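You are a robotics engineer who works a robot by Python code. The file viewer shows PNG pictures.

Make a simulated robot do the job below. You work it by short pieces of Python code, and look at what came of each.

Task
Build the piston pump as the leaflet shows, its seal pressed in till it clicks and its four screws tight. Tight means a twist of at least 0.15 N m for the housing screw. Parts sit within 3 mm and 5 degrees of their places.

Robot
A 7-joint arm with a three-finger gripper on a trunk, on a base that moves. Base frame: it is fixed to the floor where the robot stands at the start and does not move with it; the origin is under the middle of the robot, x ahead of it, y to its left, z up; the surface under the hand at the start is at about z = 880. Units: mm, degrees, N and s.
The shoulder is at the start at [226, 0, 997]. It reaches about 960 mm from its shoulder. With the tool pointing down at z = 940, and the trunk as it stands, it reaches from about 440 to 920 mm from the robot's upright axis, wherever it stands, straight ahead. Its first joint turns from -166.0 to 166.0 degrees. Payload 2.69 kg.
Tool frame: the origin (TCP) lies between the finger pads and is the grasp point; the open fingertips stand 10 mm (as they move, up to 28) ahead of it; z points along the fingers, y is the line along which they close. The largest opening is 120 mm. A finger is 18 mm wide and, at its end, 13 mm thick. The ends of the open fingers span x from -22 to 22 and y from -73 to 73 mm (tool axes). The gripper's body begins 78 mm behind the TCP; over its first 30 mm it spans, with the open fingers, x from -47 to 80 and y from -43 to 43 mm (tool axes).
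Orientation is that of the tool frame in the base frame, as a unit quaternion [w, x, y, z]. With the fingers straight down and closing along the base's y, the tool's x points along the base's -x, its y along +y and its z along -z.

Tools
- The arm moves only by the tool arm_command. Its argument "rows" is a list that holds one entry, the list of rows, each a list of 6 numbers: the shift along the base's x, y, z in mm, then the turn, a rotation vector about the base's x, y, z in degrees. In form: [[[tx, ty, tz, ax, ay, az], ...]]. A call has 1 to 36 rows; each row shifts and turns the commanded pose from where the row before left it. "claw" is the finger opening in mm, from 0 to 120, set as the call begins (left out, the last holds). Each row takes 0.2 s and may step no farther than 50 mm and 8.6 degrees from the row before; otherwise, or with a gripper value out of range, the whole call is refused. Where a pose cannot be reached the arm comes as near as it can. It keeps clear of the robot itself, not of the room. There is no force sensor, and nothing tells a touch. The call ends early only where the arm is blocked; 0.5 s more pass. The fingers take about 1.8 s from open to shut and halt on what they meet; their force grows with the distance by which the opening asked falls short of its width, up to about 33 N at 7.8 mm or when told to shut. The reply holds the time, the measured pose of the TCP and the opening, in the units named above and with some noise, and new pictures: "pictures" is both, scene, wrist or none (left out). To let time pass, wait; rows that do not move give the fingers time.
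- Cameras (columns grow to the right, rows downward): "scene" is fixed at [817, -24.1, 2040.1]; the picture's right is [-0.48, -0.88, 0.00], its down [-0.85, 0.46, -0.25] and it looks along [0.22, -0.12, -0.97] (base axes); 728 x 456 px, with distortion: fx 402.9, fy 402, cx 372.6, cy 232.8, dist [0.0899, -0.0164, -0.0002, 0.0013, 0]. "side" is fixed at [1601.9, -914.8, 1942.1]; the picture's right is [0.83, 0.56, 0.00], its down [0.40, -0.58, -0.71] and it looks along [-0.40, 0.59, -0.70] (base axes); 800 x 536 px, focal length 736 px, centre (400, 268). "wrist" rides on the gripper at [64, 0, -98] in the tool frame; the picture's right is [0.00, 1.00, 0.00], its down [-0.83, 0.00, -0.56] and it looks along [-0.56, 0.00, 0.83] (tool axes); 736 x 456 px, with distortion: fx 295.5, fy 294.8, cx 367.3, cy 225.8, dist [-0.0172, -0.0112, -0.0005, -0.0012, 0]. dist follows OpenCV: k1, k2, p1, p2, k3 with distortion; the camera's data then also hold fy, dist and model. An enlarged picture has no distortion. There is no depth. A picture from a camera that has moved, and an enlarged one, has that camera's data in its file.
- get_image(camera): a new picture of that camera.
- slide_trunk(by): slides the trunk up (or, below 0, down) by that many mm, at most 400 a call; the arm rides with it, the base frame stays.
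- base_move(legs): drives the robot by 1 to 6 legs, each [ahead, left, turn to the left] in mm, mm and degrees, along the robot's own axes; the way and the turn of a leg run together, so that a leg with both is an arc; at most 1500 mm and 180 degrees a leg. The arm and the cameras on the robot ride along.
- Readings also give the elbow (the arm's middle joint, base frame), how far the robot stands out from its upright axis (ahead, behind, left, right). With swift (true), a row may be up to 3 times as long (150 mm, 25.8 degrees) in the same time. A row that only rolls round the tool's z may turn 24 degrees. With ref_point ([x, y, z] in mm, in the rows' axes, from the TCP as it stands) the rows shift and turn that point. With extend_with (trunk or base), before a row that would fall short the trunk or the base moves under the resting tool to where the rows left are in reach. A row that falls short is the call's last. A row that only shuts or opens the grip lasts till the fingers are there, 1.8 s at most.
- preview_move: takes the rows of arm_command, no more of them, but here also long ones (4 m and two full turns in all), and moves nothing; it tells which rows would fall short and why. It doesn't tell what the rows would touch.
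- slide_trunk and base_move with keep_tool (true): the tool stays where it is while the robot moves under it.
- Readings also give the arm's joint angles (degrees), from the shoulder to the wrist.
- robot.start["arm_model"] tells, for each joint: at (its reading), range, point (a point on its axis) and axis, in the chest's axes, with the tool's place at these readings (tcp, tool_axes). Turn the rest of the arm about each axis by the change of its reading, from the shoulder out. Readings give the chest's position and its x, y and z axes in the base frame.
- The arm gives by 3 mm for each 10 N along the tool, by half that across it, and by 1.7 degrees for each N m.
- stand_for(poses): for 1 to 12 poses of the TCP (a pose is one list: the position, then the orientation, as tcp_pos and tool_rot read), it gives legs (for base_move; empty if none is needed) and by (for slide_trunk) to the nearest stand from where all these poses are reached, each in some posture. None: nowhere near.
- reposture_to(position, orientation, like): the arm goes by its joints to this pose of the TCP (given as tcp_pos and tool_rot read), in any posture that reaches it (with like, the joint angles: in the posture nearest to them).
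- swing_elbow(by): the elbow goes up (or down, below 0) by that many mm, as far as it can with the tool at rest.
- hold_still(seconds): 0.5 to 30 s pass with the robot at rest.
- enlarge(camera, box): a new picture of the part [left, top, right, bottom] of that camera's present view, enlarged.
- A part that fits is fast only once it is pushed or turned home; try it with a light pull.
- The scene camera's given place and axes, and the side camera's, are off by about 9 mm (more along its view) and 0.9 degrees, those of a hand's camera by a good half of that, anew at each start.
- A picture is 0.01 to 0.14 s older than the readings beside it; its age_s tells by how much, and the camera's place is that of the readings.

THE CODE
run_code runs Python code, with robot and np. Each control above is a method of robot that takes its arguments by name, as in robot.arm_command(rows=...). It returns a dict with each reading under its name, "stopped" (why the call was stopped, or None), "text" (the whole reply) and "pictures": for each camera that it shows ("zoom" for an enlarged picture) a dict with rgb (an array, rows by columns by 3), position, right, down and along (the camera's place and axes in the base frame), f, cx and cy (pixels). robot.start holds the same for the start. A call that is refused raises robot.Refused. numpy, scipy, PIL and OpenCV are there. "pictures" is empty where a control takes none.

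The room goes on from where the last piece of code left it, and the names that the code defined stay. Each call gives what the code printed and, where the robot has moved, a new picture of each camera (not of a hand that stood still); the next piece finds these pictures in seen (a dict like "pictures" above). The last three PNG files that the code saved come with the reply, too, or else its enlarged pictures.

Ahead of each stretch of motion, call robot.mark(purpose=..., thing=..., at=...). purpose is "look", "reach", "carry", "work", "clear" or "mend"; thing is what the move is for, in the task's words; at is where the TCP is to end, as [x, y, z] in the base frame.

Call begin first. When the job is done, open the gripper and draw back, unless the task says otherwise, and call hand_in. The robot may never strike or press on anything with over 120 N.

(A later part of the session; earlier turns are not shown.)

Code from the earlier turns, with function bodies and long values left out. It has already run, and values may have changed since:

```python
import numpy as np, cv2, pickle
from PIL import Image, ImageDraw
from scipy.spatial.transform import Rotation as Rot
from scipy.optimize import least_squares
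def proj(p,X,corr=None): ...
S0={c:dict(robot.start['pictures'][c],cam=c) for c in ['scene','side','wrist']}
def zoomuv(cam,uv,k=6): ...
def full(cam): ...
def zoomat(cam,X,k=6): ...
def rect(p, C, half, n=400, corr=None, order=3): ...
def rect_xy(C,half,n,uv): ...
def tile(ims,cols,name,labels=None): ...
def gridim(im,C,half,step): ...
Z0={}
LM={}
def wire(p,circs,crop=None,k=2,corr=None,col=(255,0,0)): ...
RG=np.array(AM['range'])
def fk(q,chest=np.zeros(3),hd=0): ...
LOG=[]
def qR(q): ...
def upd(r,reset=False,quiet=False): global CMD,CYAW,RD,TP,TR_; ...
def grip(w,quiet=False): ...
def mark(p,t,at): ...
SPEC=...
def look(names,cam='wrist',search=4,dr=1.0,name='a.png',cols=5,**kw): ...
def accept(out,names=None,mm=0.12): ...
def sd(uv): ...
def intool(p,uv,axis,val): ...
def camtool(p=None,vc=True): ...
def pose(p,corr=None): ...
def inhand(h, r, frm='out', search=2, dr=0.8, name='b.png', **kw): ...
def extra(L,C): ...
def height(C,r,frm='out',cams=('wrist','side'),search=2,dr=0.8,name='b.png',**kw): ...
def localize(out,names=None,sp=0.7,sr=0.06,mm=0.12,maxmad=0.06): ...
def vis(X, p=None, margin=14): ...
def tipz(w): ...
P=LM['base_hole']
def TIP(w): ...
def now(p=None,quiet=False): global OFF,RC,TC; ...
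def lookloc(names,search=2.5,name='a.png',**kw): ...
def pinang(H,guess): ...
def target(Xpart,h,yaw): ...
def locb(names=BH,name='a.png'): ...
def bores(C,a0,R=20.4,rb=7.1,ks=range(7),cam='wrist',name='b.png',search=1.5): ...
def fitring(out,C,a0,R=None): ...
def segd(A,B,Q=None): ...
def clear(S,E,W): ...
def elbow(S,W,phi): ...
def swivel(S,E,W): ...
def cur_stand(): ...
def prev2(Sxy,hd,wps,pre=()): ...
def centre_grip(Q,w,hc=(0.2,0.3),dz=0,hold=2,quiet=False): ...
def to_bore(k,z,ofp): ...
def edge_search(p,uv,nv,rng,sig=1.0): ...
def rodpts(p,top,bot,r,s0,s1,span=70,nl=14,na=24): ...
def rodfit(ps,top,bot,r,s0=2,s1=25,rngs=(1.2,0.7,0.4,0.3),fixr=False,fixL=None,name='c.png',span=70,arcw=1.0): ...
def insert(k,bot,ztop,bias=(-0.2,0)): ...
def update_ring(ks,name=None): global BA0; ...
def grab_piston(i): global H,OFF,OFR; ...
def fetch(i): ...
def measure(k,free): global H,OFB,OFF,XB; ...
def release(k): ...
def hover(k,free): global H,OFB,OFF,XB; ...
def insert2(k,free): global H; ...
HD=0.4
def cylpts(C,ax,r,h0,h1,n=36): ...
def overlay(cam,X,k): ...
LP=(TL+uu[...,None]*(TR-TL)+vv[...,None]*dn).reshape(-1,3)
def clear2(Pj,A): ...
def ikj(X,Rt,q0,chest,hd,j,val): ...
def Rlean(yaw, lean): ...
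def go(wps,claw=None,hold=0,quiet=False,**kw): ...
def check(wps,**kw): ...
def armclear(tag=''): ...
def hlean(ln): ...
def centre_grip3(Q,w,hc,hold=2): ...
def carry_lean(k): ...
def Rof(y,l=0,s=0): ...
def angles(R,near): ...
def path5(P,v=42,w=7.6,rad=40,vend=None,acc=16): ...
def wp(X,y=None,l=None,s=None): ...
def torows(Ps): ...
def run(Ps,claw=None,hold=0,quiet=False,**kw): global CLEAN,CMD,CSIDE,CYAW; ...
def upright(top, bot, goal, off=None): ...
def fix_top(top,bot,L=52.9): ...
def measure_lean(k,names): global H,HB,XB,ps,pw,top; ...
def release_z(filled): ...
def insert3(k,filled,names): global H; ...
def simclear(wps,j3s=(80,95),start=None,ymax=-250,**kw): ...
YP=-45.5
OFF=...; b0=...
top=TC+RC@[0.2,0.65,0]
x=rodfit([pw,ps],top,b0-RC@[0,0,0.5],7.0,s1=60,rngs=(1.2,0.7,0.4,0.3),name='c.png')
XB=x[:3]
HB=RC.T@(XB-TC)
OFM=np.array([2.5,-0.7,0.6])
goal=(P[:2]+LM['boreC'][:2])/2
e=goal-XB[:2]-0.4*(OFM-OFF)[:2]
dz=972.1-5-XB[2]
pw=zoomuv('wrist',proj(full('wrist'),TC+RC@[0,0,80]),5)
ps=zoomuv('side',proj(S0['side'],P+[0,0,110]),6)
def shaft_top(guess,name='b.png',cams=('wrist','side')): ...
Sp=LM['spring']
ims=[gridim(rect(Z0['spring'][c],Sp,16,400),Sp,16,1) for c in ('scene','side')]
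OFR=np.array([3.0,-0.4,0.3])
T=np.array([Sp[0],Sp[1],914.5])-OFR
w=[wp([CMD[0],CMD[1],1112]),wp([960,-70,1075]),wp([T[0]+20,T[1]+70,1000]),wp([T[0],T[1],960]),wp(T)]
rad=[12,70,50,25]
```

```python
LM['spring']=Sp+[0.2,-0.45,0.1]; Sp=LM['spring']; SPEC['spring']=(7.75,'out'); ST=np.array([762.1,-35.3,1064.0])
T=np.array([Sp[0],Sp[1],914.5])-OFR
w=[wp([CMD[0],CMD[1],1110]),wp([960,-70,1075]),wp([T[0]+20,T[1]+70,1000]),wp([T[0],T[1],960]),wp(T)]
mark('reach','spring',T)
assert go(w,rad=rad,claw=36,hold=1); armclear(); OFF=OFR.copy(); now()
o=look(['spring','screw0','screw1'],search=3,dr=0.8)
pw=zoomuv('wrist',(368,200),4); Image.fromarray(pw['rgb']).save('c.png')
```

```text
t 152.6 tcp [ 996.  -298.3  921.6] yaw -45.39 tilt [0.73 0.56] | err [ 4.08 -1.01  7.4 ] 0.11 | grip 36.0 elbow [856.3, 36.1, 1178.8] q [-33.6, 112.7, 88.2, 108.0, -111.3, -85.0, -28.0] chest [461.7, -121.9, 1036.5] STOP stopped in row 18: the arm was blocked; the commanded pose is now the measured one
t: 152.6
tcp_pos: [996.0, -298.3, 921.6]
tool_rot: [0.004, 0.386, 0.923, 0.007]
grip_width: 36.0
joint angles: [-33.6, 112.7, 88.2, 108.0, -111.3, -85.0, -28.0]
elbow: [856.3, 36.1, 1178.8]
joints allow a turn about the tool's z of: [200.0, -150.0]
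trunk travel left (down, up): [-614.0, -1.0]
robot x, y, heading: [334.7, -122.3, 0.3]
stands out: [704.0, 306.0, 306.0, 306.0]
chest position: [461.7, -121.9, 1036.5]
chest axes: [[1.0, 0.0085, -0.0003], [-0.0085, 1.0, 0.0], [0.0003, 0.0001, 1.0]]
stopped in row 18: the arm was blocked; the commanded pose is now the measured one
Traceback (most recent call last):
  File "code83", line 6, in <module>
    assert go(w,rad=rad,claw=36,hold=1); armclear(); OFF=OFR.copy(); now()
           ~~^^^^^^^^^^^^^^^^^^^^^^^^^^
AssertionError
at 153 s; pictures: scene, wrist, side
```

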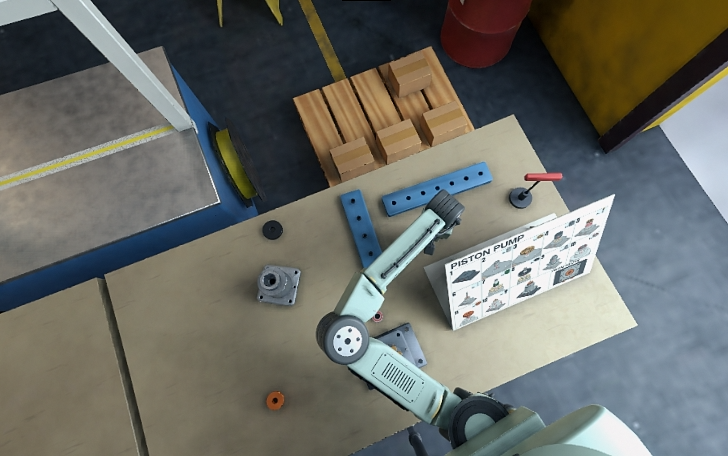

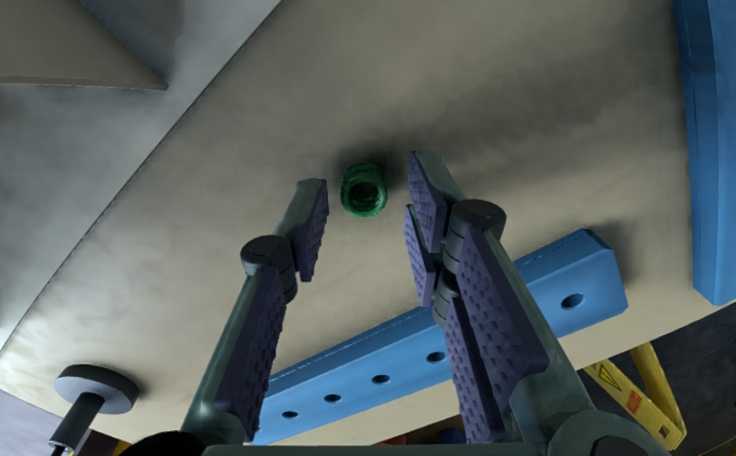

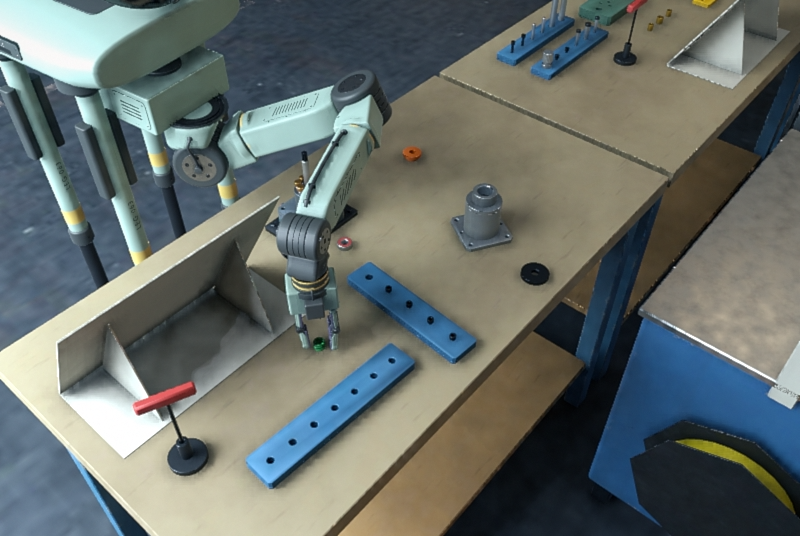

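```python
p_,R_,Pj,A_=fk(RD['joint angles'],RD['chest position'],HD); print(Pj)
print('shaft top to upper arm line',segd(Pj[2],Pj[3],ST[None]), 'leaflet',clear2(Pj,A_))
ps=zoomuv('side',proj(S0['side'],ST+[0,0,-20]),4); Image.fromarray(cv2.resize(ps['rgb'],None,fx=1.5,fy=1.5)).save('a.png')
ps=zoomuv('scene',proj(S0['scene'],ST),4); Image.fromarray(cv2.resize(ps['rgb'],None,fx=1.5,fy=1.5)).save('c.png')
shaft_top(np.array([P[0],P[1],1064.0]),cams=('side',))
for j3 in (70,75,80,85,90):
    q,er=ikj(np.array([*Sp[:2],914.5]),Rof(-45.5),np.array(RD['joint angles']),np.array(RD['chest position']),HD,2,j3); _,_,Pq,Aq=fk(q,np.array(RD['chest position']),HD)
    print(j3,q.round(),Pq[3].round(),'swivel %.0f'%swivel(Pq[1],Pq[3],Pq[5]),'dist %.0f'%segd(Pq[2],Pq[3],ST[None]))
```

```text
[[ 561.7  -121.2  1136.5 ]
 [ 561.7  -121.2  1036.5 ]
 [ 644.31  -65.44 1078.16]
 [ 856.43   35.01 1176.48]
 [ 920.92  -66.69 1179.2 ]
 [ 990.86 -300.17 1156.71]
 [ 991.8  -299.54 1086.72]]
shaft top to upper arm line 63.54894270506045 leaflet [190.14 227.2  131.27  51.19  62.37]
70 [ -29.   86.   70.  108.  -92. -110.  -33.] [ 892.   25. 1024.] swivel -15 dist 38
75 [ -31.   93.   75.  108.  -97. -103.  -32.] [ 887.   36. 1062.] swivel -7 dist 21
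80 [ -32.   99.   80.  108. -102.  -96.  -31.] [ 878.   41. 1102.] swivel 2 dist 24
85 [ -33.  107.   85.  108. -107.  -90.  -29.] [ 867.   41. 1142.] swivel 11 dist 44
90 [ -34.  114.   90.  108. -113.  -83.  -27.] [ 855.   34. 1180.] swivel 19 dist 66
at 153 s; pictures: a.png, c.png, b.png
```

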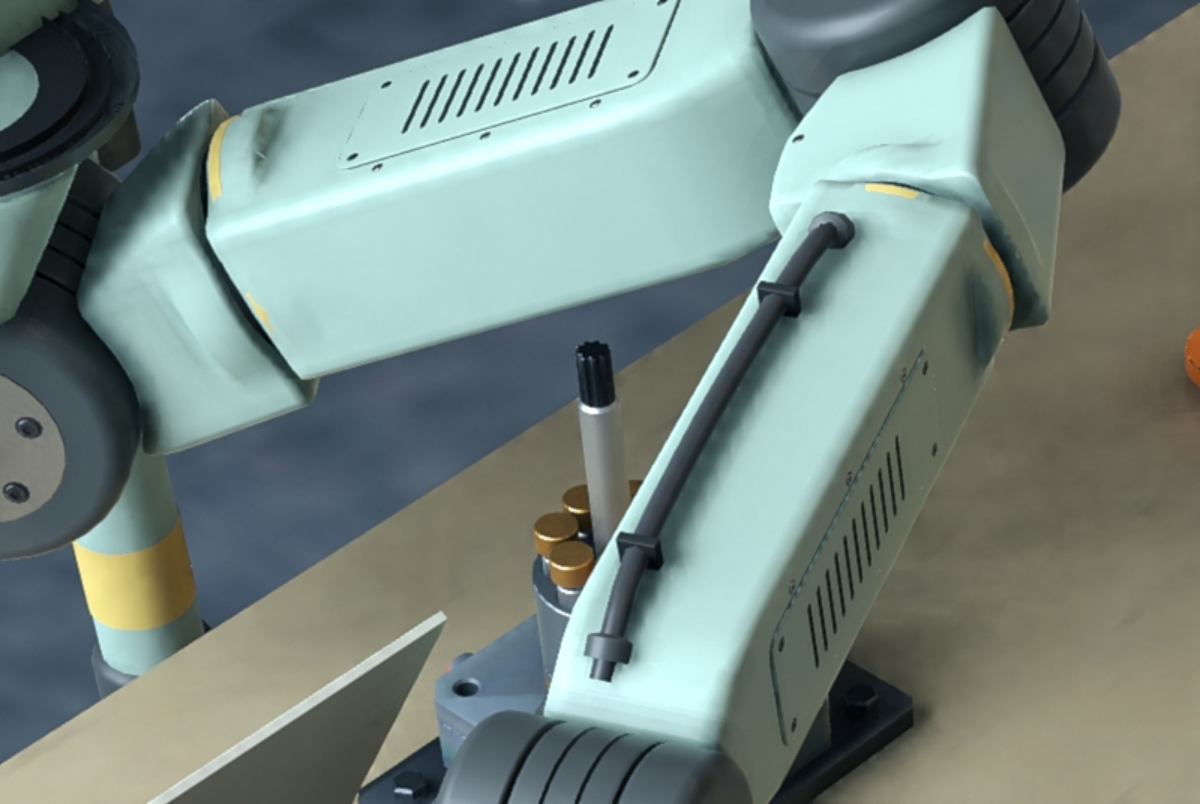

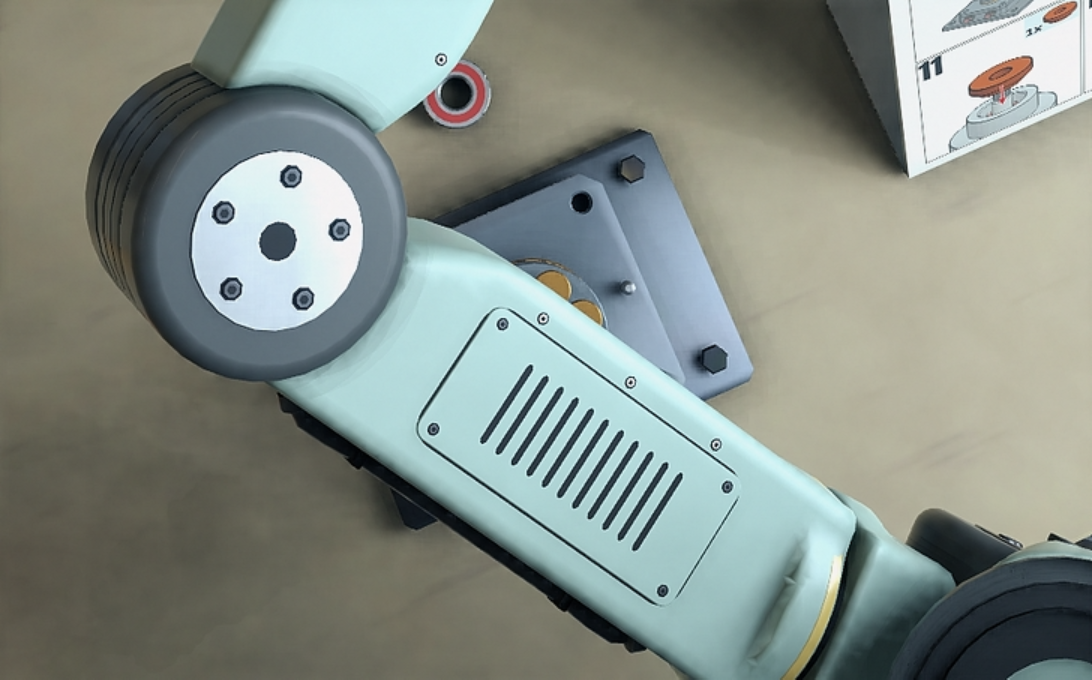

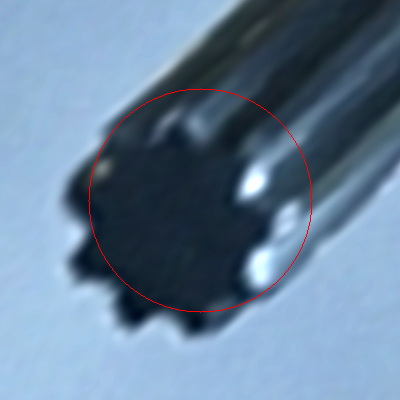

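```python
CMD=TP.copy(); CYAW,CLEAN,CSIDE=angles(TR_,CYAW); print(CMD,CYAW,CLEAN,CSIDE); OFF=np.array([1.3,-0.8,-0.5])
zz=np.arange(990,1065,5); PUMP=np.array([[P[0],P[1],z] for z in zz])
def iks(X,Rt,q0,chest,hd,sw):
    def f(q):
        p,R,Pq,A=fk(q,chest,hd); return np.r_[p-X,Rot.from_matrix(R@Rt.T).as_rotvec()*300,(swivel(Pq[1],Pq[3],Pq[5])-sw)*0.3]
    s=least_squares(f,np.clip(q0,RG[:,0]+2,RG[:,1]-2),bounds=(RG[:,0]+1.5,RG[:,1]-1.5),max_nfev=60); return s.x,np.linalg.norm(s.fun[:6])
def pumpclear(Pq): return min(segd(Pq[2],Pq[3],PUMP)-65,segd(Pq[3],Pq[4],PUMP)-65,segd(Pq[4],Pq[5],PUMP)-50)
print([ (l['tcp_pos'],round(swivel(*fk(l['joint angles'],l['chest position'])[2][[1,3,5]]))) for l in LOG[16::4]])
qn=np.array(RD['joint angles']); chn=np.array(RD['chest position'])
print('now',pumpclear(Pj))
for dS,z in [((0,0),960),((0,0),1000),((0,0),1040),((2,50),1040),((4,110),1040),((8,221),1040),((8,221),980),((8,221),914)]:
    s=''
    for sw in (0,6,12,18):
        q,er=iks(np.array([*Sp[:2],z]),Rof(-45.5),qn,chn+[*dS,0],HD,sw); _,_,Pq,Aq=fk(q,chn+[*dS,0],HD); s+=' | sw %d shaft %.0f leaf %.0f'%(sw,pumpclear(Pq),clear2(Pq,Aq).min())
    print(dS,z,s)
```

```text
[ 996.  -298.3  921.6] -45.39041757875405 0.11333351723279865 -0.916439064442952
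[([1129.1, 370.7, 927.0], 2), ([760.1, -34.4, 976.7], 12), ([1130.4, -260.0, 958.7], 2), ([1123.7, -305.4, 957.8], 9), ([758.0, -54.6, 1039.5], -1), ([1113.8, -351.0, 957.4], 13), ([779.2, -32.5, 1020.9], 1), ([743.0, -44.9, 1038.5], 3), ([1099.3, -441.0, 958.1], 12), ([771.9, -17.6, 1019.3], 4), ([1092.3, -483.0, 957.1], 8), ([741.6, -24.3, 1019.9], -7), ([755.0, -12.6, 1064.8], -17), ([972.1, -114.4, 995.7], 9), ([761.1, -34.6, 1022.0], 1)]
now 1.940071980031604
(0, 0) 960  | sw 0 shaft -36 leaf 63 | sw 6 shaft -20 leaf 64 | sw 12 shaft -4 leaf 65 | sw 18 shaft 12 leaf 66
(0, 0) 1000  | sw 0 shaft -27 leaf 66 | sw 6 shaft -10 leaf 66 | sw 12 shaft 6 leaf 66 | sw 18 shaft 21 leaf 66
(0, 0) 1040  | sw 0 shaft -16 leaf 68 | sw 6 shaft -0 leaf 68 | sw 12 shaft 15 leaf 68 | sw 18 shaft 30 leaf 68
(2, 50) 1040  | sw 0 shaft -14 leaf 68 | sw 6 shaft -0 leaf 68 | sw 12 shaft 13 leaf 68 | sw 18 shaft 25 leaf 68
(4, 110) 1040  | sw 0 shaft 3 leaf 68 | sw 6 shaft 13 leaf 68 | sw 12 shaft 23 leaf 68 | sw 18 shaft 33 leaf 68
(8, 221) 1040  | sw 0 shaft 46 leaf 68 | sw 6 shaft 53 leaf 68 | sw 12 shaft 60 leaf 68 | sw 18 shaft 66 leaf 68
(8, 221) 980  | sw 0 shaft 48 leaf 66 | sw 6 shaft 53 leaf 66 | sw 12 shaft 58 leaf 66 | sw 18 shaft 63 leaf 66
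(8, 221) 914  | sw 0 shaft 50 leaf 66 | sw 6 shaft 53 leaf 66 | sw 12 shaft 56 leaf 66 | sw 18 shaft 59 leaf 66
at 153 s; pictures: none, as the robot has not moved
```

```python
mark('mend','spring',[CMD[0],CMD[1],1070])
x_,y_,z_=CMD
assert run(np.array([wp([x_,y_,z_+35],YP,0,-0.6),wp([x_,y_,z_+80],YP,0,-0.3),wp([x_,y_,z_+120],YP,0,0),wp([x_,y_,z_+142],YP,0,0),wp([x_,y_,z_+148],YP,0,0)]))
Pj=armclear(); print('shaft gap',pumpclear(Pj),'swivel',swivel(Pj[1],Pj[3],Pj[5]))
shaft_top(np.array([P[0],P[1],1064.0]),cams=('side',))
ps=zoomuv('side',proj(S0['side'],ST+[0,0,-50]),5); Image.fromarray(cv2.resize(ps['rgb'],None,fx=1.5,fy=1.5)).save('a.png')
```

```text
t 154.8 tcp [ 994.4 -296.7 1069. ] yaw -45.43 tilt [0.19 0.17] | err [-1.6  1.6 -0.6] 0.07 | grip 36.0 elbow [850.0, 21.3, 1203.0] q [-31.4, 115.9, 72.1, 95.2, -118.0, -103.6, -25.4] chest [461.4, -121.9, 1036.6] 
 q [-31.4, 115.9, 72.1, 95.2, -118.0, -103.6, -25.4] elbow [ 850.   18. 1204.] clear [189. 208. 149. 121.  74.]
shaft gap 14.773929865841879 swivel 9.042391172928134
at 155 s; pictures: scene, wrist, side, b.png, a.png
```

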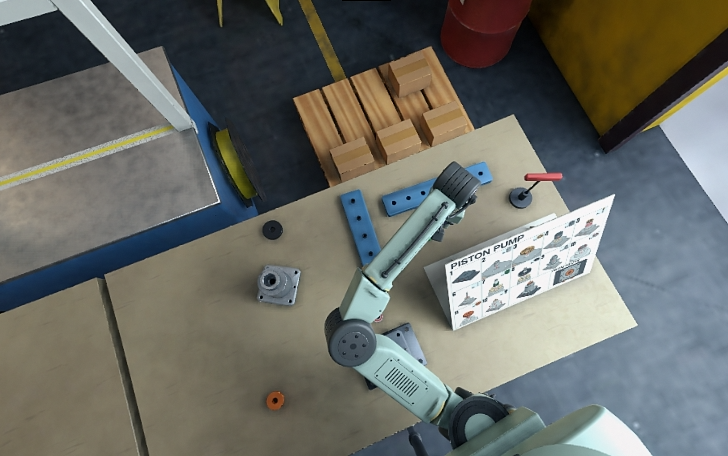

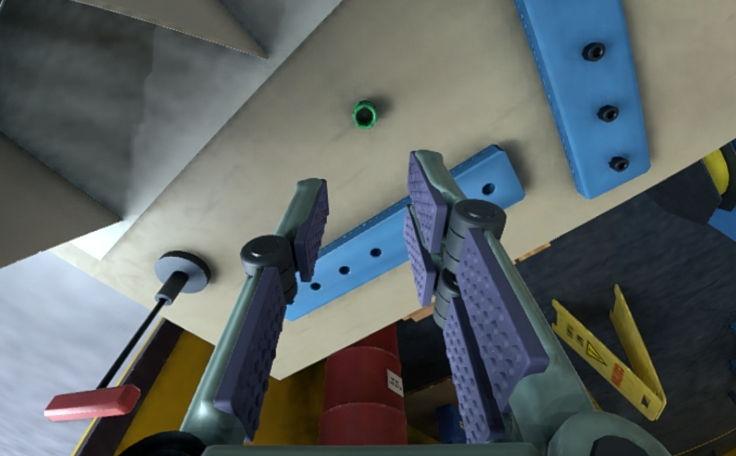

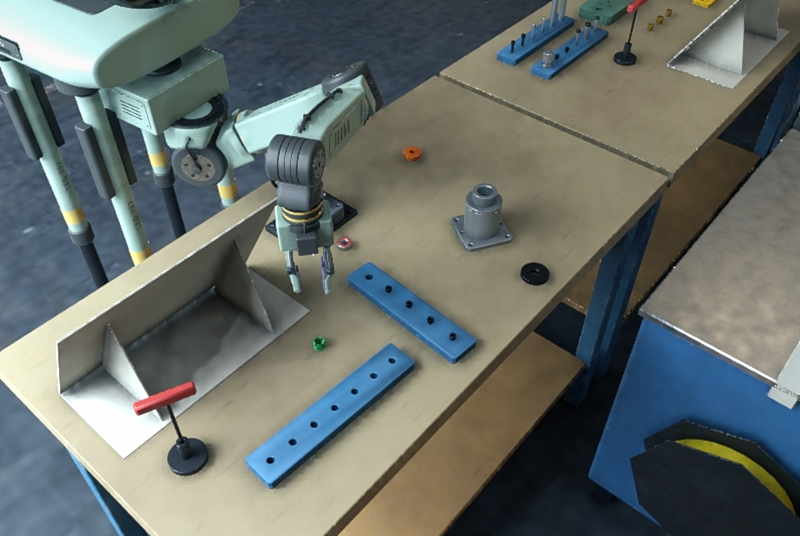

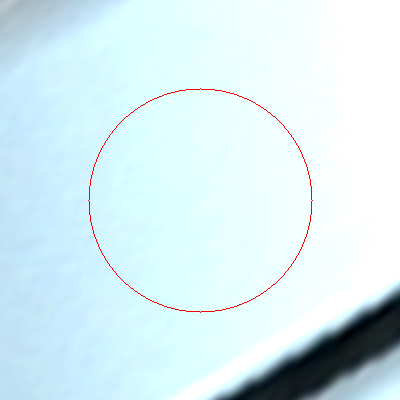

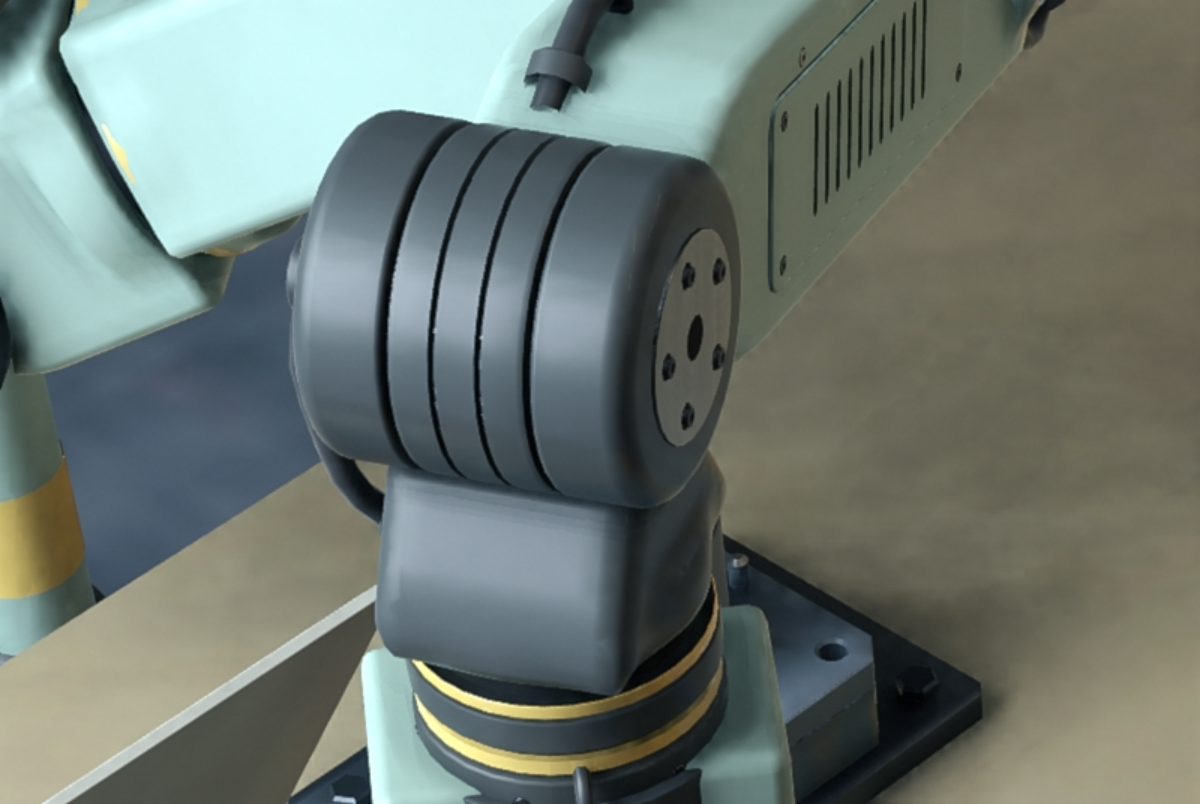

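```python
mark('mend','spring',CMD)
r=robot.base_move(legs=[[9,221,0]],keep_tool=True); c_old=CMD.copy(); upd(r); print(r['text']); LOG_STAND=len(LOG)-1
HD=cur_stand()[1]; Pj=armclear(); print('shaft gap',pumpclear(Pj),'swivel',swivel(Pj[1],Pj[3],Pj[5]))
OFF=TP-CMD; now()
o=lookloc(['spring','screw1','screw2','screw3'],search=4,dr=0.7)
p=zoomat('scene',ST); im=rect(p,ST,10,400); im=np.clip(im.astype(float)*2.0,0,255).astype(np.uint8); cv2.circle(im,(200,200),112,(255,0,0),1)
p2=zoomat('scene',P+[0,0,68]); tile([im,wire(p2,[(np.array([*LM['bore%d'%k][:2],990.1]),7.28) for k in range(7)],crop=60,k=3)],2,'c.png')
```

```text
t 160.0 tcp [ 994.9 -296.5 1069.3] yaw -45.39 tilt [0.26 0.02] | err [-1.1  1.8 -0.3] 0.11 | grip 36.0 elbow [881.5, 33.6, 1203.0] q [6.6, 117.2, 85.7, 66.7, -113.7, -104.0, -31.2] chest [468.0, 99.2, 1037.8] 
t: 160.0
tcp_pos: [994.9, -296.5, 1069.3]
tool_rot: [0.002, 0.386, 0.923, 0.001]
grip_width: 36.0
joint angles: [6.6, 117.2, 85.7, 66.7, -113.7, -104.0, -31.2]
elbow: [881.5, 33.6, 1203.0]
trunk travel left (down, up): [-614.0, 0.0]
robot x, y, heading: [344.9, 96.0, 0.7]
stands out: [695.0, 306.0, 306.0, 449.0]
chest position: [468.0, 99.2, 1037.8]
chest axes: [[0.9999, 0.0112, 0.0001], [-0.0112, 0.9999, -0.0002], [-0.0001, 0.0002, 1.0]]
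 q [6.6, 117.2, 85.7, 66.7, -113.7, -104.0, -31.2] elbow [ 882.   32. 1205.] clear [236. 219. 160. 128.  75.]
shaft gap 62.19123638461845 swivel 12.443003043629549
spring d [-1.42  0.29] r 7.73 mad 0.04
screw1 d [-1.34  0.25] r 3.75 mad 0.02
screw2 d [-1.06  0.32] r 3.75 mad 0.02
screw3 d [-1.04  0.3 ] r 3.73 mad 0.04
loc ['spring', 'screw1', 'screw2', 'screw3'] shift [ 1.43 -0.21 -0.17] rot [-0.01 -0.   -0.03] sd [0.27 0.27 0.24] res [0.06 0.13 0.08 0.05]
TC [ 996.57 -296.81 1069.23] yaw -45.28 tilt [ 0.21 -0.  ] OFF [ 0.57  1.49 -0.37]
at 160 s; pictures: scene, wrist, side, a.png, c.png
```

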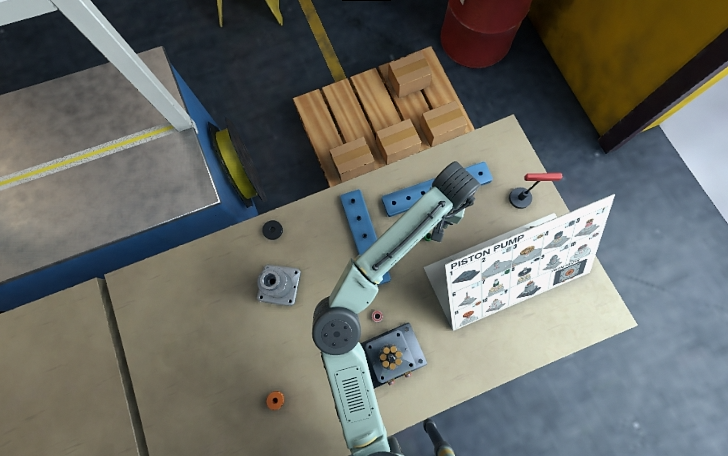

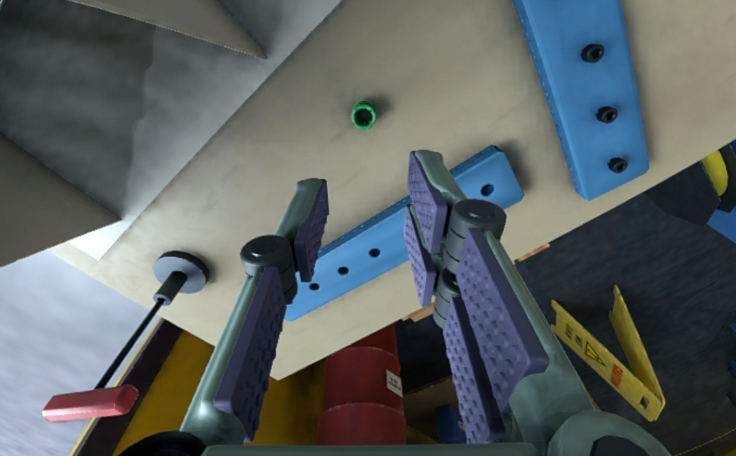

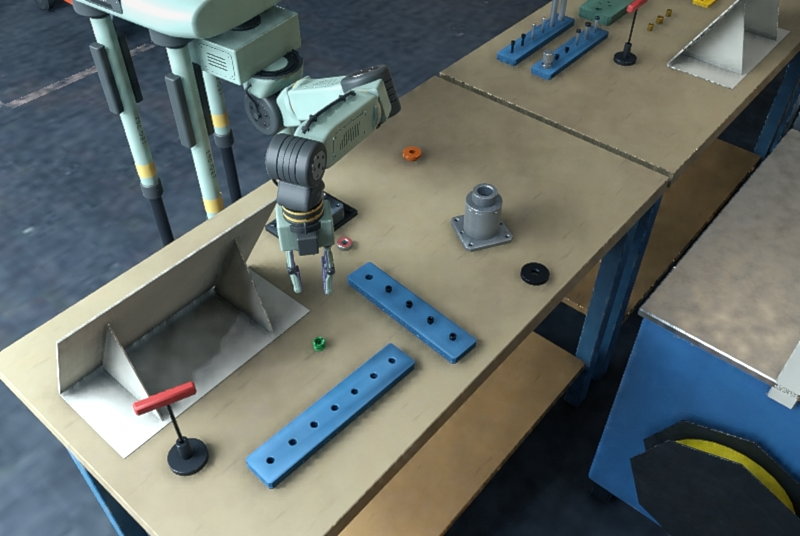

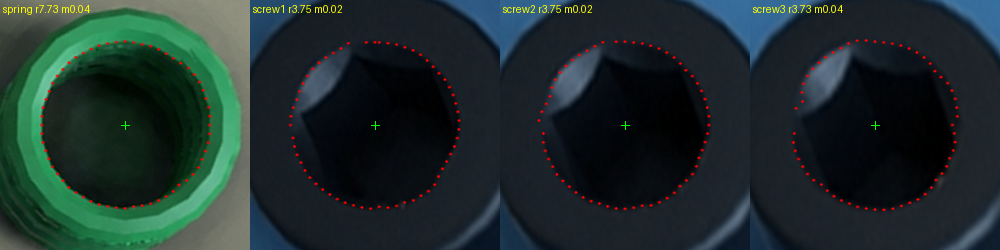

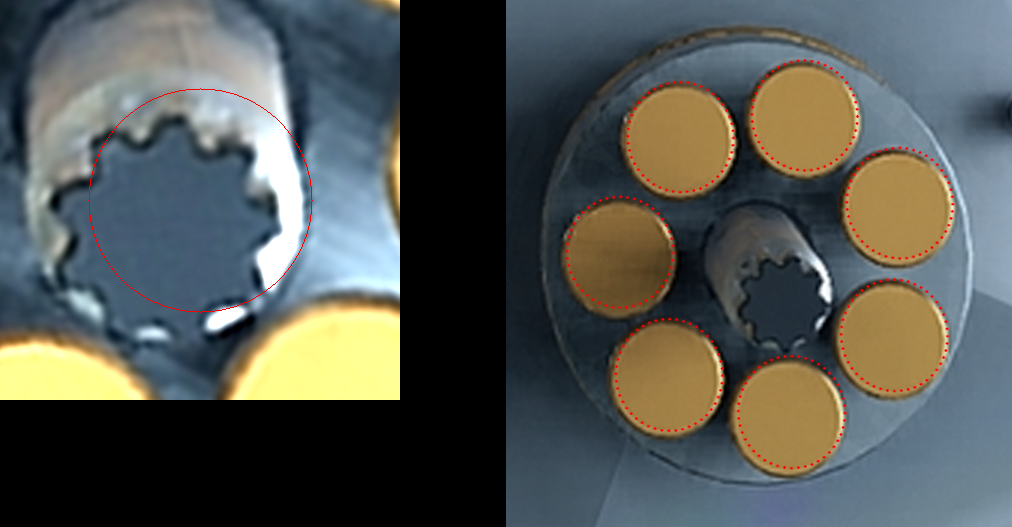

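```python
ST=rect_xy(ST,10,400,(163,223)); print(ST)
T=np.array([Sp[0],Sp[1],914.5])-OFF
mark('reach','spring',T)
assert go([wp([T[0],T[1],1000]),wp(T)],v=35,hold=1); Pj=armclear(); print('shaft gap',pumpclear(Pj)); now()
o=lookloc(['spring'],search=3,dr=0.7); print('spring in tool',RC.T@(Sp-TC))
F=o['spring']; o_,_=pose(F['p']); print('by size',RC.T@(o_+(Sp-o_)*7.73/F['r']-TC))
```

```text
[ 760.95  -33.45 1064.  ]
t 162.5 tcp [ 992.9 -296.9  914.8] yaw -45.39 tilt [0.26 0.02] | err [-1.45  2.28 -0.07] 0.11 | grip 36.0 elbow [914.0, 57.4, 1138.5] q [2.0, 106.4, 91.9, 81.7, -106.3, -90.5, -37.6] chest [468.1, 99.2, 1037.7] 
 q [2.0, 106.4, 91.9, 81.7, -106.3, -90.5, -37.6] elbow [ 913.   57. 1138.] clear [251. 247. 153.  64.  62.]
shaft gap 57.69305043158293
spring d [-0.39 -0.47] r 7.79 mad 0.04
loc ['spring'] shift [ 0.38  0.44 -0.02] rot [0.   0.01 0.  ] sd [0.17 0.17 0.7 ] res [0.01]
TC [ 994.59 -296.68  914.67] yaw -45.41 tilt [0.28 0.05] OFF [ 0.24  2.5  -0.2 ]
spring in tool [-0.9  -0.54 17.69]
by size [-0.38 -0.54 16.8 ]
at 163 s; pictures: scene, wrist, side, a.png
```

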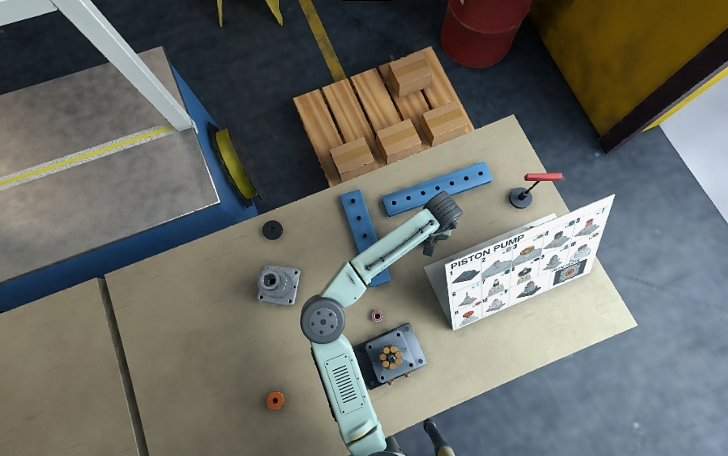

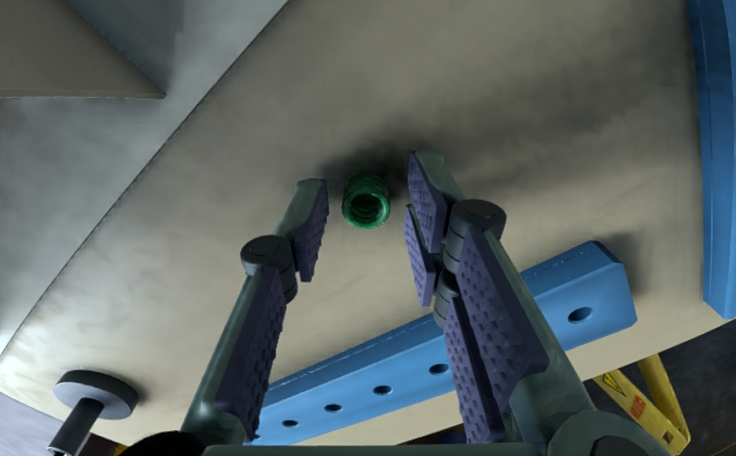

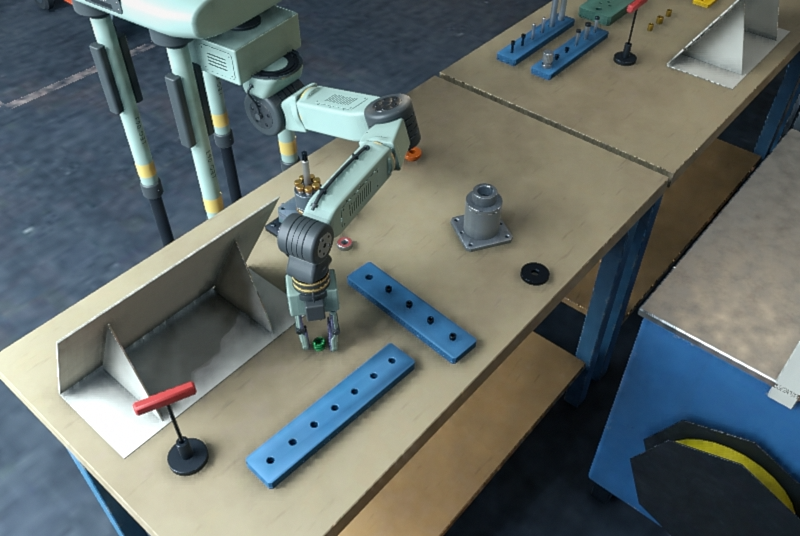

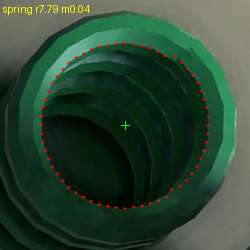

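```python
HANDP=np.array([(x_,y_,z_) for x_ in(-47,0,40,80) for y_ in(-43,0,43) for z_ in(-78,-110,-140) if not(x_>45 and y_!=0)],float)
def safe(wps,sws=(2,14),step=2,chest=None,hd=None,start=None,**kw):
    Ps=path5([start or wp(CMD)]+list(wps),**kw); ch=np.array(RD['chest position']) if chest is None else chest; hd=HD if hd is None else hd; out=[]
    for sw in sws:
        q=np.array(RD['joint angles'],float); a=[];b=[];c=[]
        for Pk in list(Ps[::step])+[Ps[-1]]:
            Rt=Rof(*Pk[3:]); q,er=iks(Pk[:3],Rt,q,ch,hd,sw); _,_,Pq,Aq=fk(q,ch,hd); a.append(clear2(Pq,Aq).min()); b.append(pumpclear(Pq))
            Wh=Pk[:3]+HANDP@Rt.T; c.append(np.linalg.norm(Wh[:,None]-LP[None,::3],axis=2).min())
        out.append((round(min(a)),round(min(b)),round(min(c))))
    pv=robot.preview_move(rows=[torows(Ps)[:36]])['text'] if chest is None else ''
    print(len(Ps),'rows; (arm-leaflet, arm-pump, hand-leaflet)',out,pv[:300])
    return min(min(o_) for o_ in out)>15 and (chest is not None or 'every row' in pv)
centre_grip(Sp,16,hc=(0.2,0.35),quiet=True); print(RD['grip_width'])
H=inhand(RC.T@(Sp-TC),7.73,dr=0.6,name=None)
OFP=np.array([0.2,1.0,0.3])
T=np.array([ST[0],ST[1],1064+4.5+17])-Rof(YP)@H-OFP
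w=[wp([CMD[0],CMD[1],990]),wp([1000,-150,1070]),wp([900,-50,1112]),wp([T[0],T[1],1114]),wp(T)]; rad=[40,60,50,8]
assert safe(w,rad=rad)
mark('carry','spring',[T[0],T[1],1019])
assert go(w,rad=rad,hold=1,vend=3); OFF=OFP.copy(); now()
o=locb(['bh0','bh2','bh3'],name=None)
H=inhand(H,7.73,dr=0.6,name='a.png')
shaft_top(ST)
pw=zoomuv('wrist',(368,185),4); ps=zoomuv('side',proj(S0['side'],ST),6)
tile([wire(pw,[(TC+RC@H,7.73),(TC+RC@(H+[0,0,17]),10.5)],k=1),wire(ps,[(TC+RC@H,7.73),(TC+RC@(H+[0,0,17]),10.5)],k=1)],2,'c.png')
```

```text
21.2
in hand [ 0.91  0.35 18.01] r 7.78 mad 0.05 by size [ 1.33  0.35 17.28]
16 rows; (arm-leaflet, arm-pump, hand-leaflet) [(64, 49, 57), (64, 56, 57)] every row is in reach
t 167.2 tcp [ 758.4  -31.9 1104.7] yaw -45.39 tilt [0.19 0.17] | err [-2.73  3.44  1.49] 0.11 | grip 21.2 elbow [796.5, 305.8, 1223.7] q [-46.1, 117.4, 42.0, 127.5, -142.1, -104.2, -54.7] chest [468.1, 99.2, 1037.5] 
bh0 d [-0.08  0.19] r 5.15 mad 0.02
bh2 d [0.04 0.31] r 5.17 mad 0.02
bh3 d [0.02 0.24] r 5.17 mad 0.01
loc ['bh0', 'bh2', 'bh3'] shift [-0.05 -0.18  0.3 ] rot [-0.01  0.   -0.01] sd [0.27 0.27 0.21] res [0.02 0.01 0.02]
TC [ 760.21  -33.35 1104.29] yaw -45.34 tilt [0.08 0.11] OFF [-0.93  1.99  1.08]
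in hand [ 0.97  0.39 18.01] r 7.75 mad 0.06 by size [ 1.15  0.39 17.69]
at 167 s; pictures: scene, wrist, side, a.png, b.png, c.png
```

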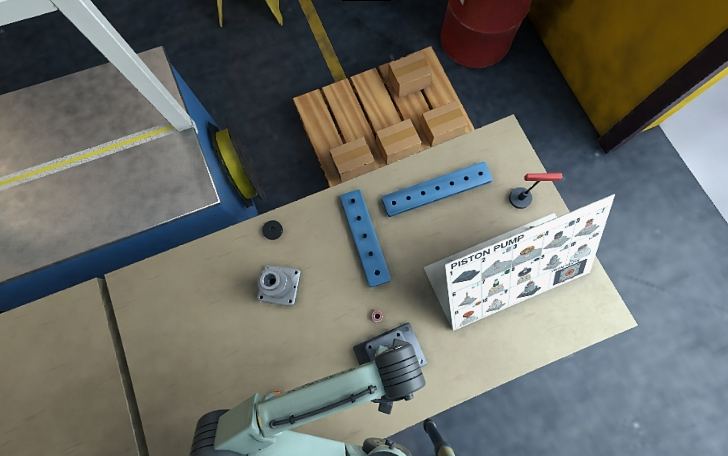

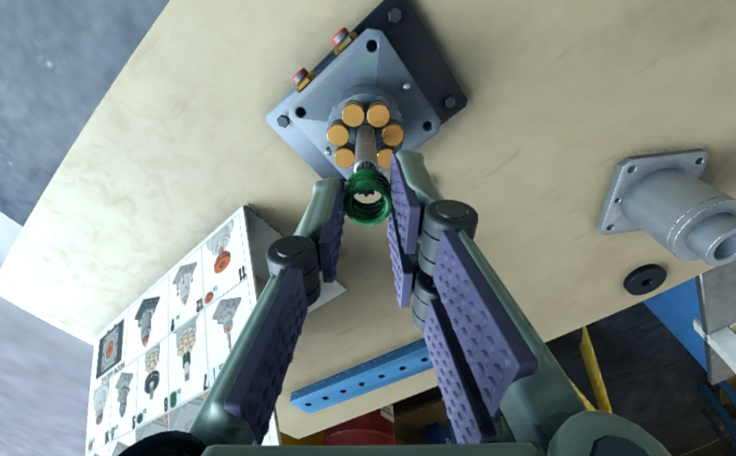

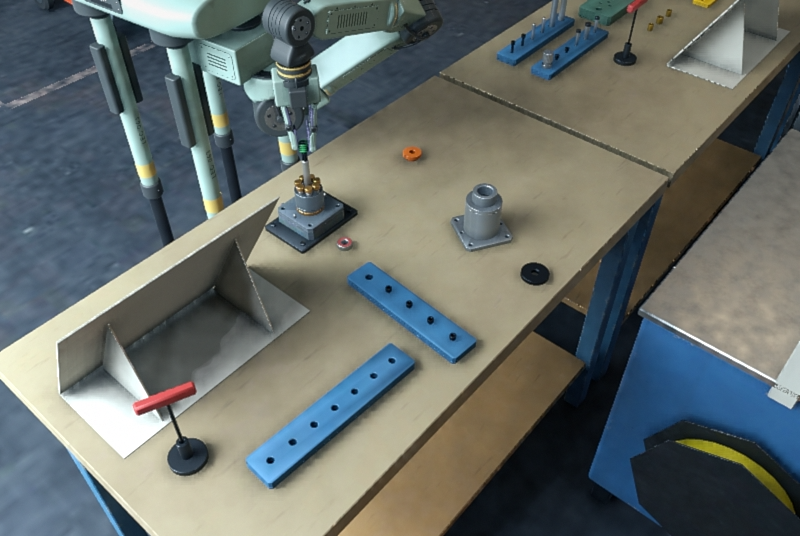

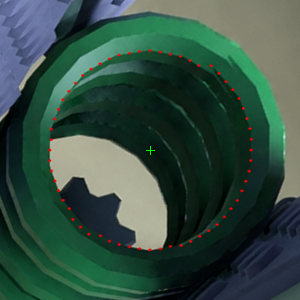

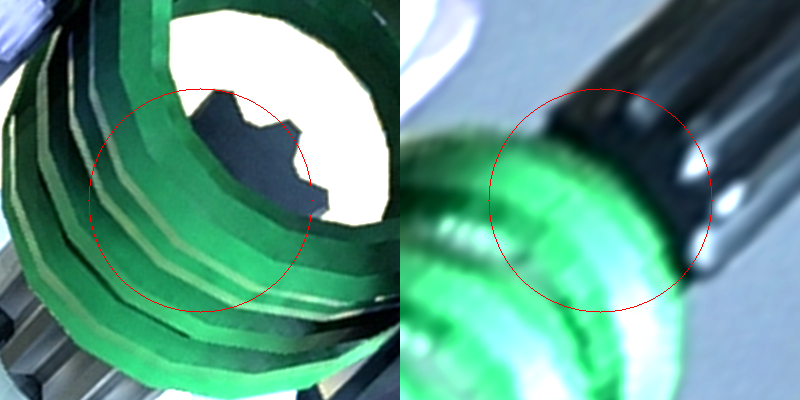

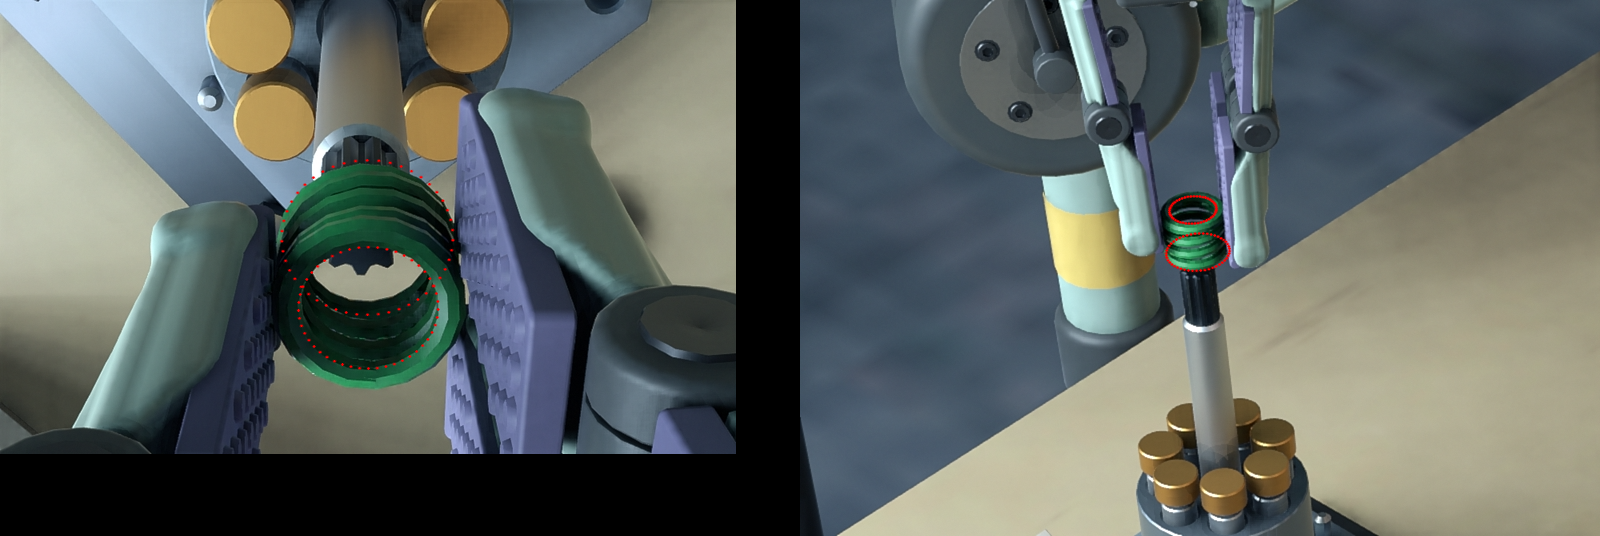

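```python
ST=np.array([760.8,-34.4,1064.]); Cs=TC+RC@(H+[0,0,17]); e=(ST-Cs)[:2]*0.85; print(Cs,e)
go([wp([CMD[0]+e[0],CMD[1]+e[1],CMD[2]-2]),wp([CMD[0]+e[0],CMD[1]+e[1],CMD[2]-10])],v=3,rad=1); now()
o=locb(['bh0','bh2','bh3'],name=None)
H2=inhand(H,7.73,dr=0.6,name='a.png'); print(TC+RC@H2)
pw=zoomuv('wrist',(368,185),4); ps=zoomuv('side',proj(S0['side'],ST),6); tile([pw['rgb'],ps['rgb']],2,'c.png')
```

```text
[ 759.86  -32.32 1069.28] [ 0.8  -1.77]
t 168.3 tcp [ 760.6  -34.  1095.8] yaw -45.43 tilt [0.15 0.06] | err [-1.34  3.11  2.59] 0.07 | grip 21.2 elbow [799.6, 309.0, 1223.3] q [-45.8, 117.0, 43.2, 128.7, -141.1, -103.1, -54.9] chest [468.1, 99.2, 1037.5] 
bh0 d [0.3  0.62] r 5.16 mad 0.02
bh2 d [0.16 0.64] r 5.18 mad 0.01
bh3 d [0.21 0.7 ] r 5.18 mad 0.02
loc ['bh0', 'bh2', 'bh3'] shift [-0.15 -0.58 -0.21] rot [-0.01 -0.01 -0.04] sd [0.27 0.27 0.2 ] res [0.02 0.01 0.01]
TC [ 761.05  -35.64 1094.35] yaw -45.38 tilt [0.29 0.01] OFF [-0.89  1.47  1.14]
in hand [ 0.89  0.38 18.01] r 7.79 mad 0.05 by size [ 1.42  0.37 17.1 ]
[ 760.78  -34.73 1076.34]
at 168 s; pictures: scene, wrist, side, a.png, c.png
```

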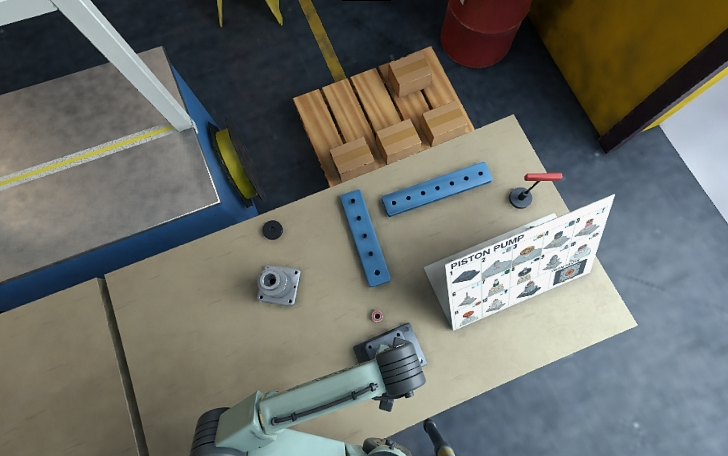

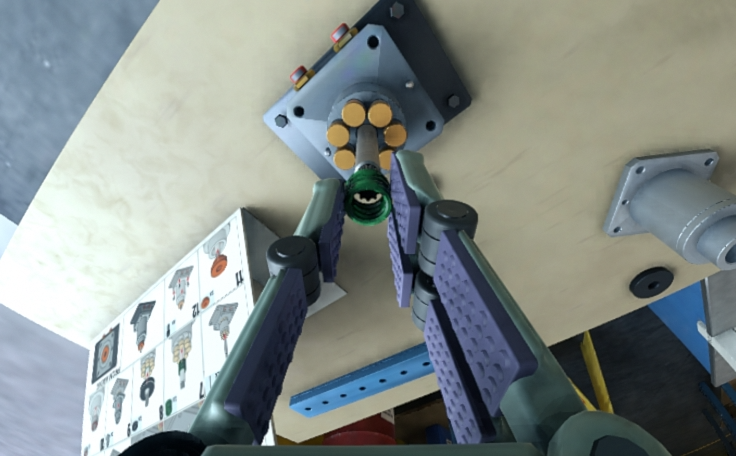

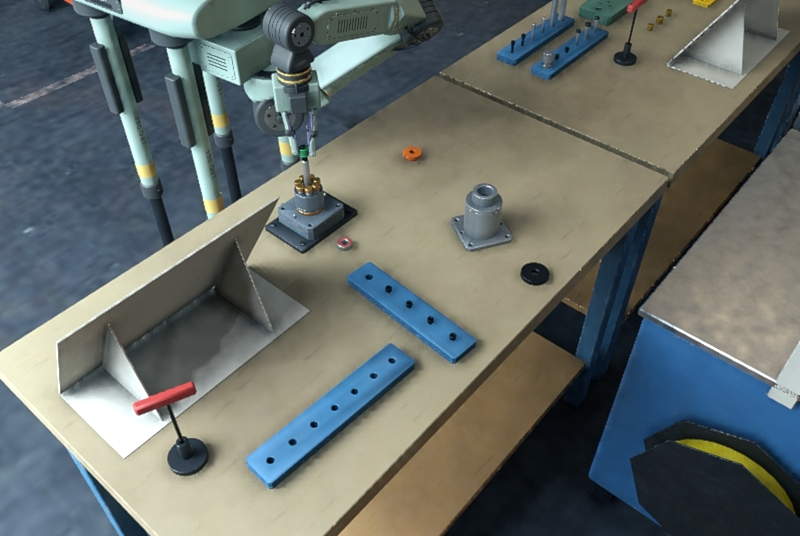

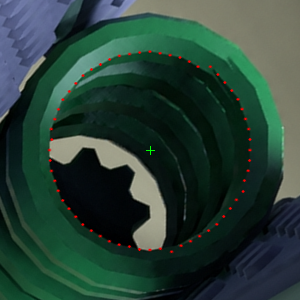

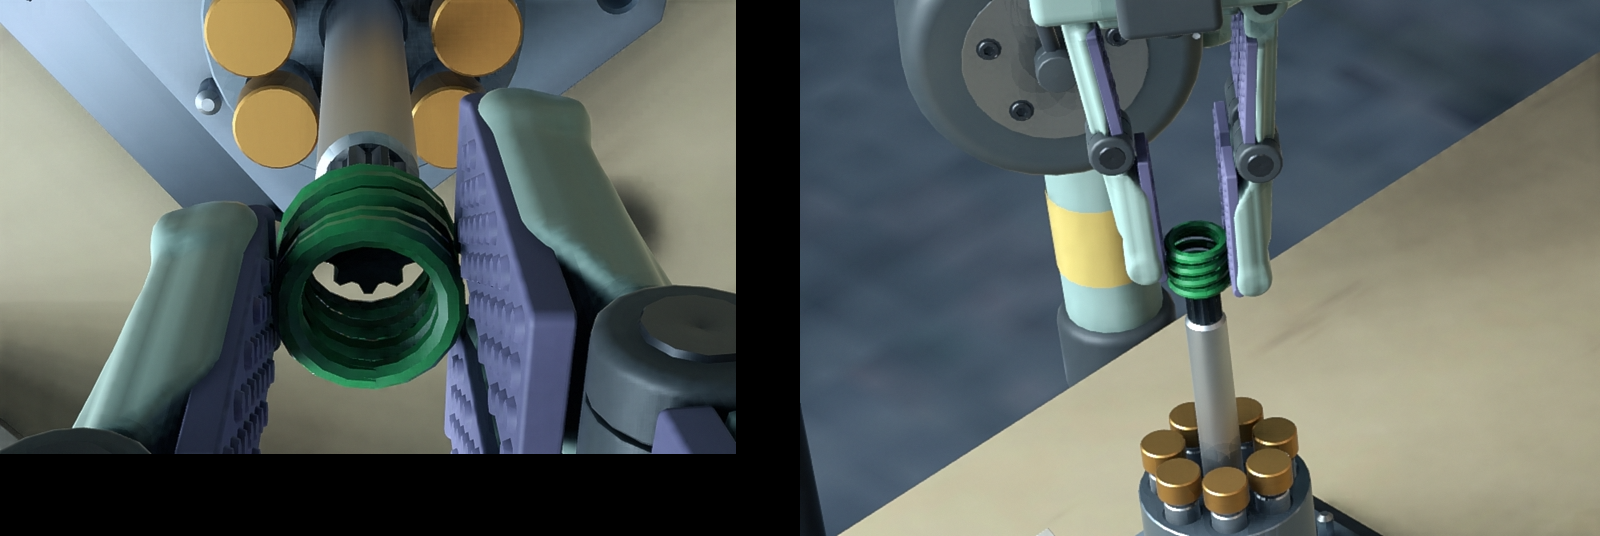

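```python
Cs=TC+RC@H2; e=np.array([761.5,-35.1])-Cs[:2]
go([wp([CMD[0]+0.3*e[0],CMD[1]+0.3*e[1],CMD[2]-22]),wp([CMD[0]+e[0],CMD[1]+e[1],CMD[2]+1028-TC[2]])],v=8,rad=5,acc=6); now()
o=locb(['bh0','bh2','bh3'],name=None)
H3=inhand(H,7.73,dr=0.6,name=None,search=0); print(TC+RC@H3)
pw=zoomuv('wrist',(368,185),4); ps=zoomuv('side',proj(S0['side'],P+[0,0,90]),6); tile([wire(pw,[(TC+RC@H,7.73)],k=1),ps['rgb']],2,'c.png')
```

```text
t 170.6 tcp [ 761.2  -35.9 1027.6] yaw -45.28 tilt [0.19 0.17] | err [-1.46  1.58  0.74] 0.22 | grip 21.2 elbow [809.0, 317.2, 1199.9] q [-46.3, 113.4, 50.1, 137.5, -134.8, -96.2, -56.4] chest [469.5, 98.9, 1036.8] 
bh0 d [-0.39  1.04] r 5.17 mad 0.01
bh2 d [-0.58  1.1 ] r 5.17 mad 0.01
bh3 d [-0.53  1.11] r 5.17 mad 0.01
loc ['bh0', 'bh2', 'bh3'] shift [ 0.55 -1.   -0.19] rot [-0.02 -0.01 -0.05] sd [0.21 0.22 0.16] res [0.04 0.04 0.02]
TC [ 762.09  -36.91 1027.88] yaw -45.35 tilt [0.21 0.12] OFF [-0.57  0.57  1.02]
in hand [ 0.94  0.38 18.01] r 8.45 mad 0.08 by size [6.47 0.29 8.41]
[ 761.76  -35.93 1009.87]
at 171 s; pictures: scene, wrist, side, c.png
```

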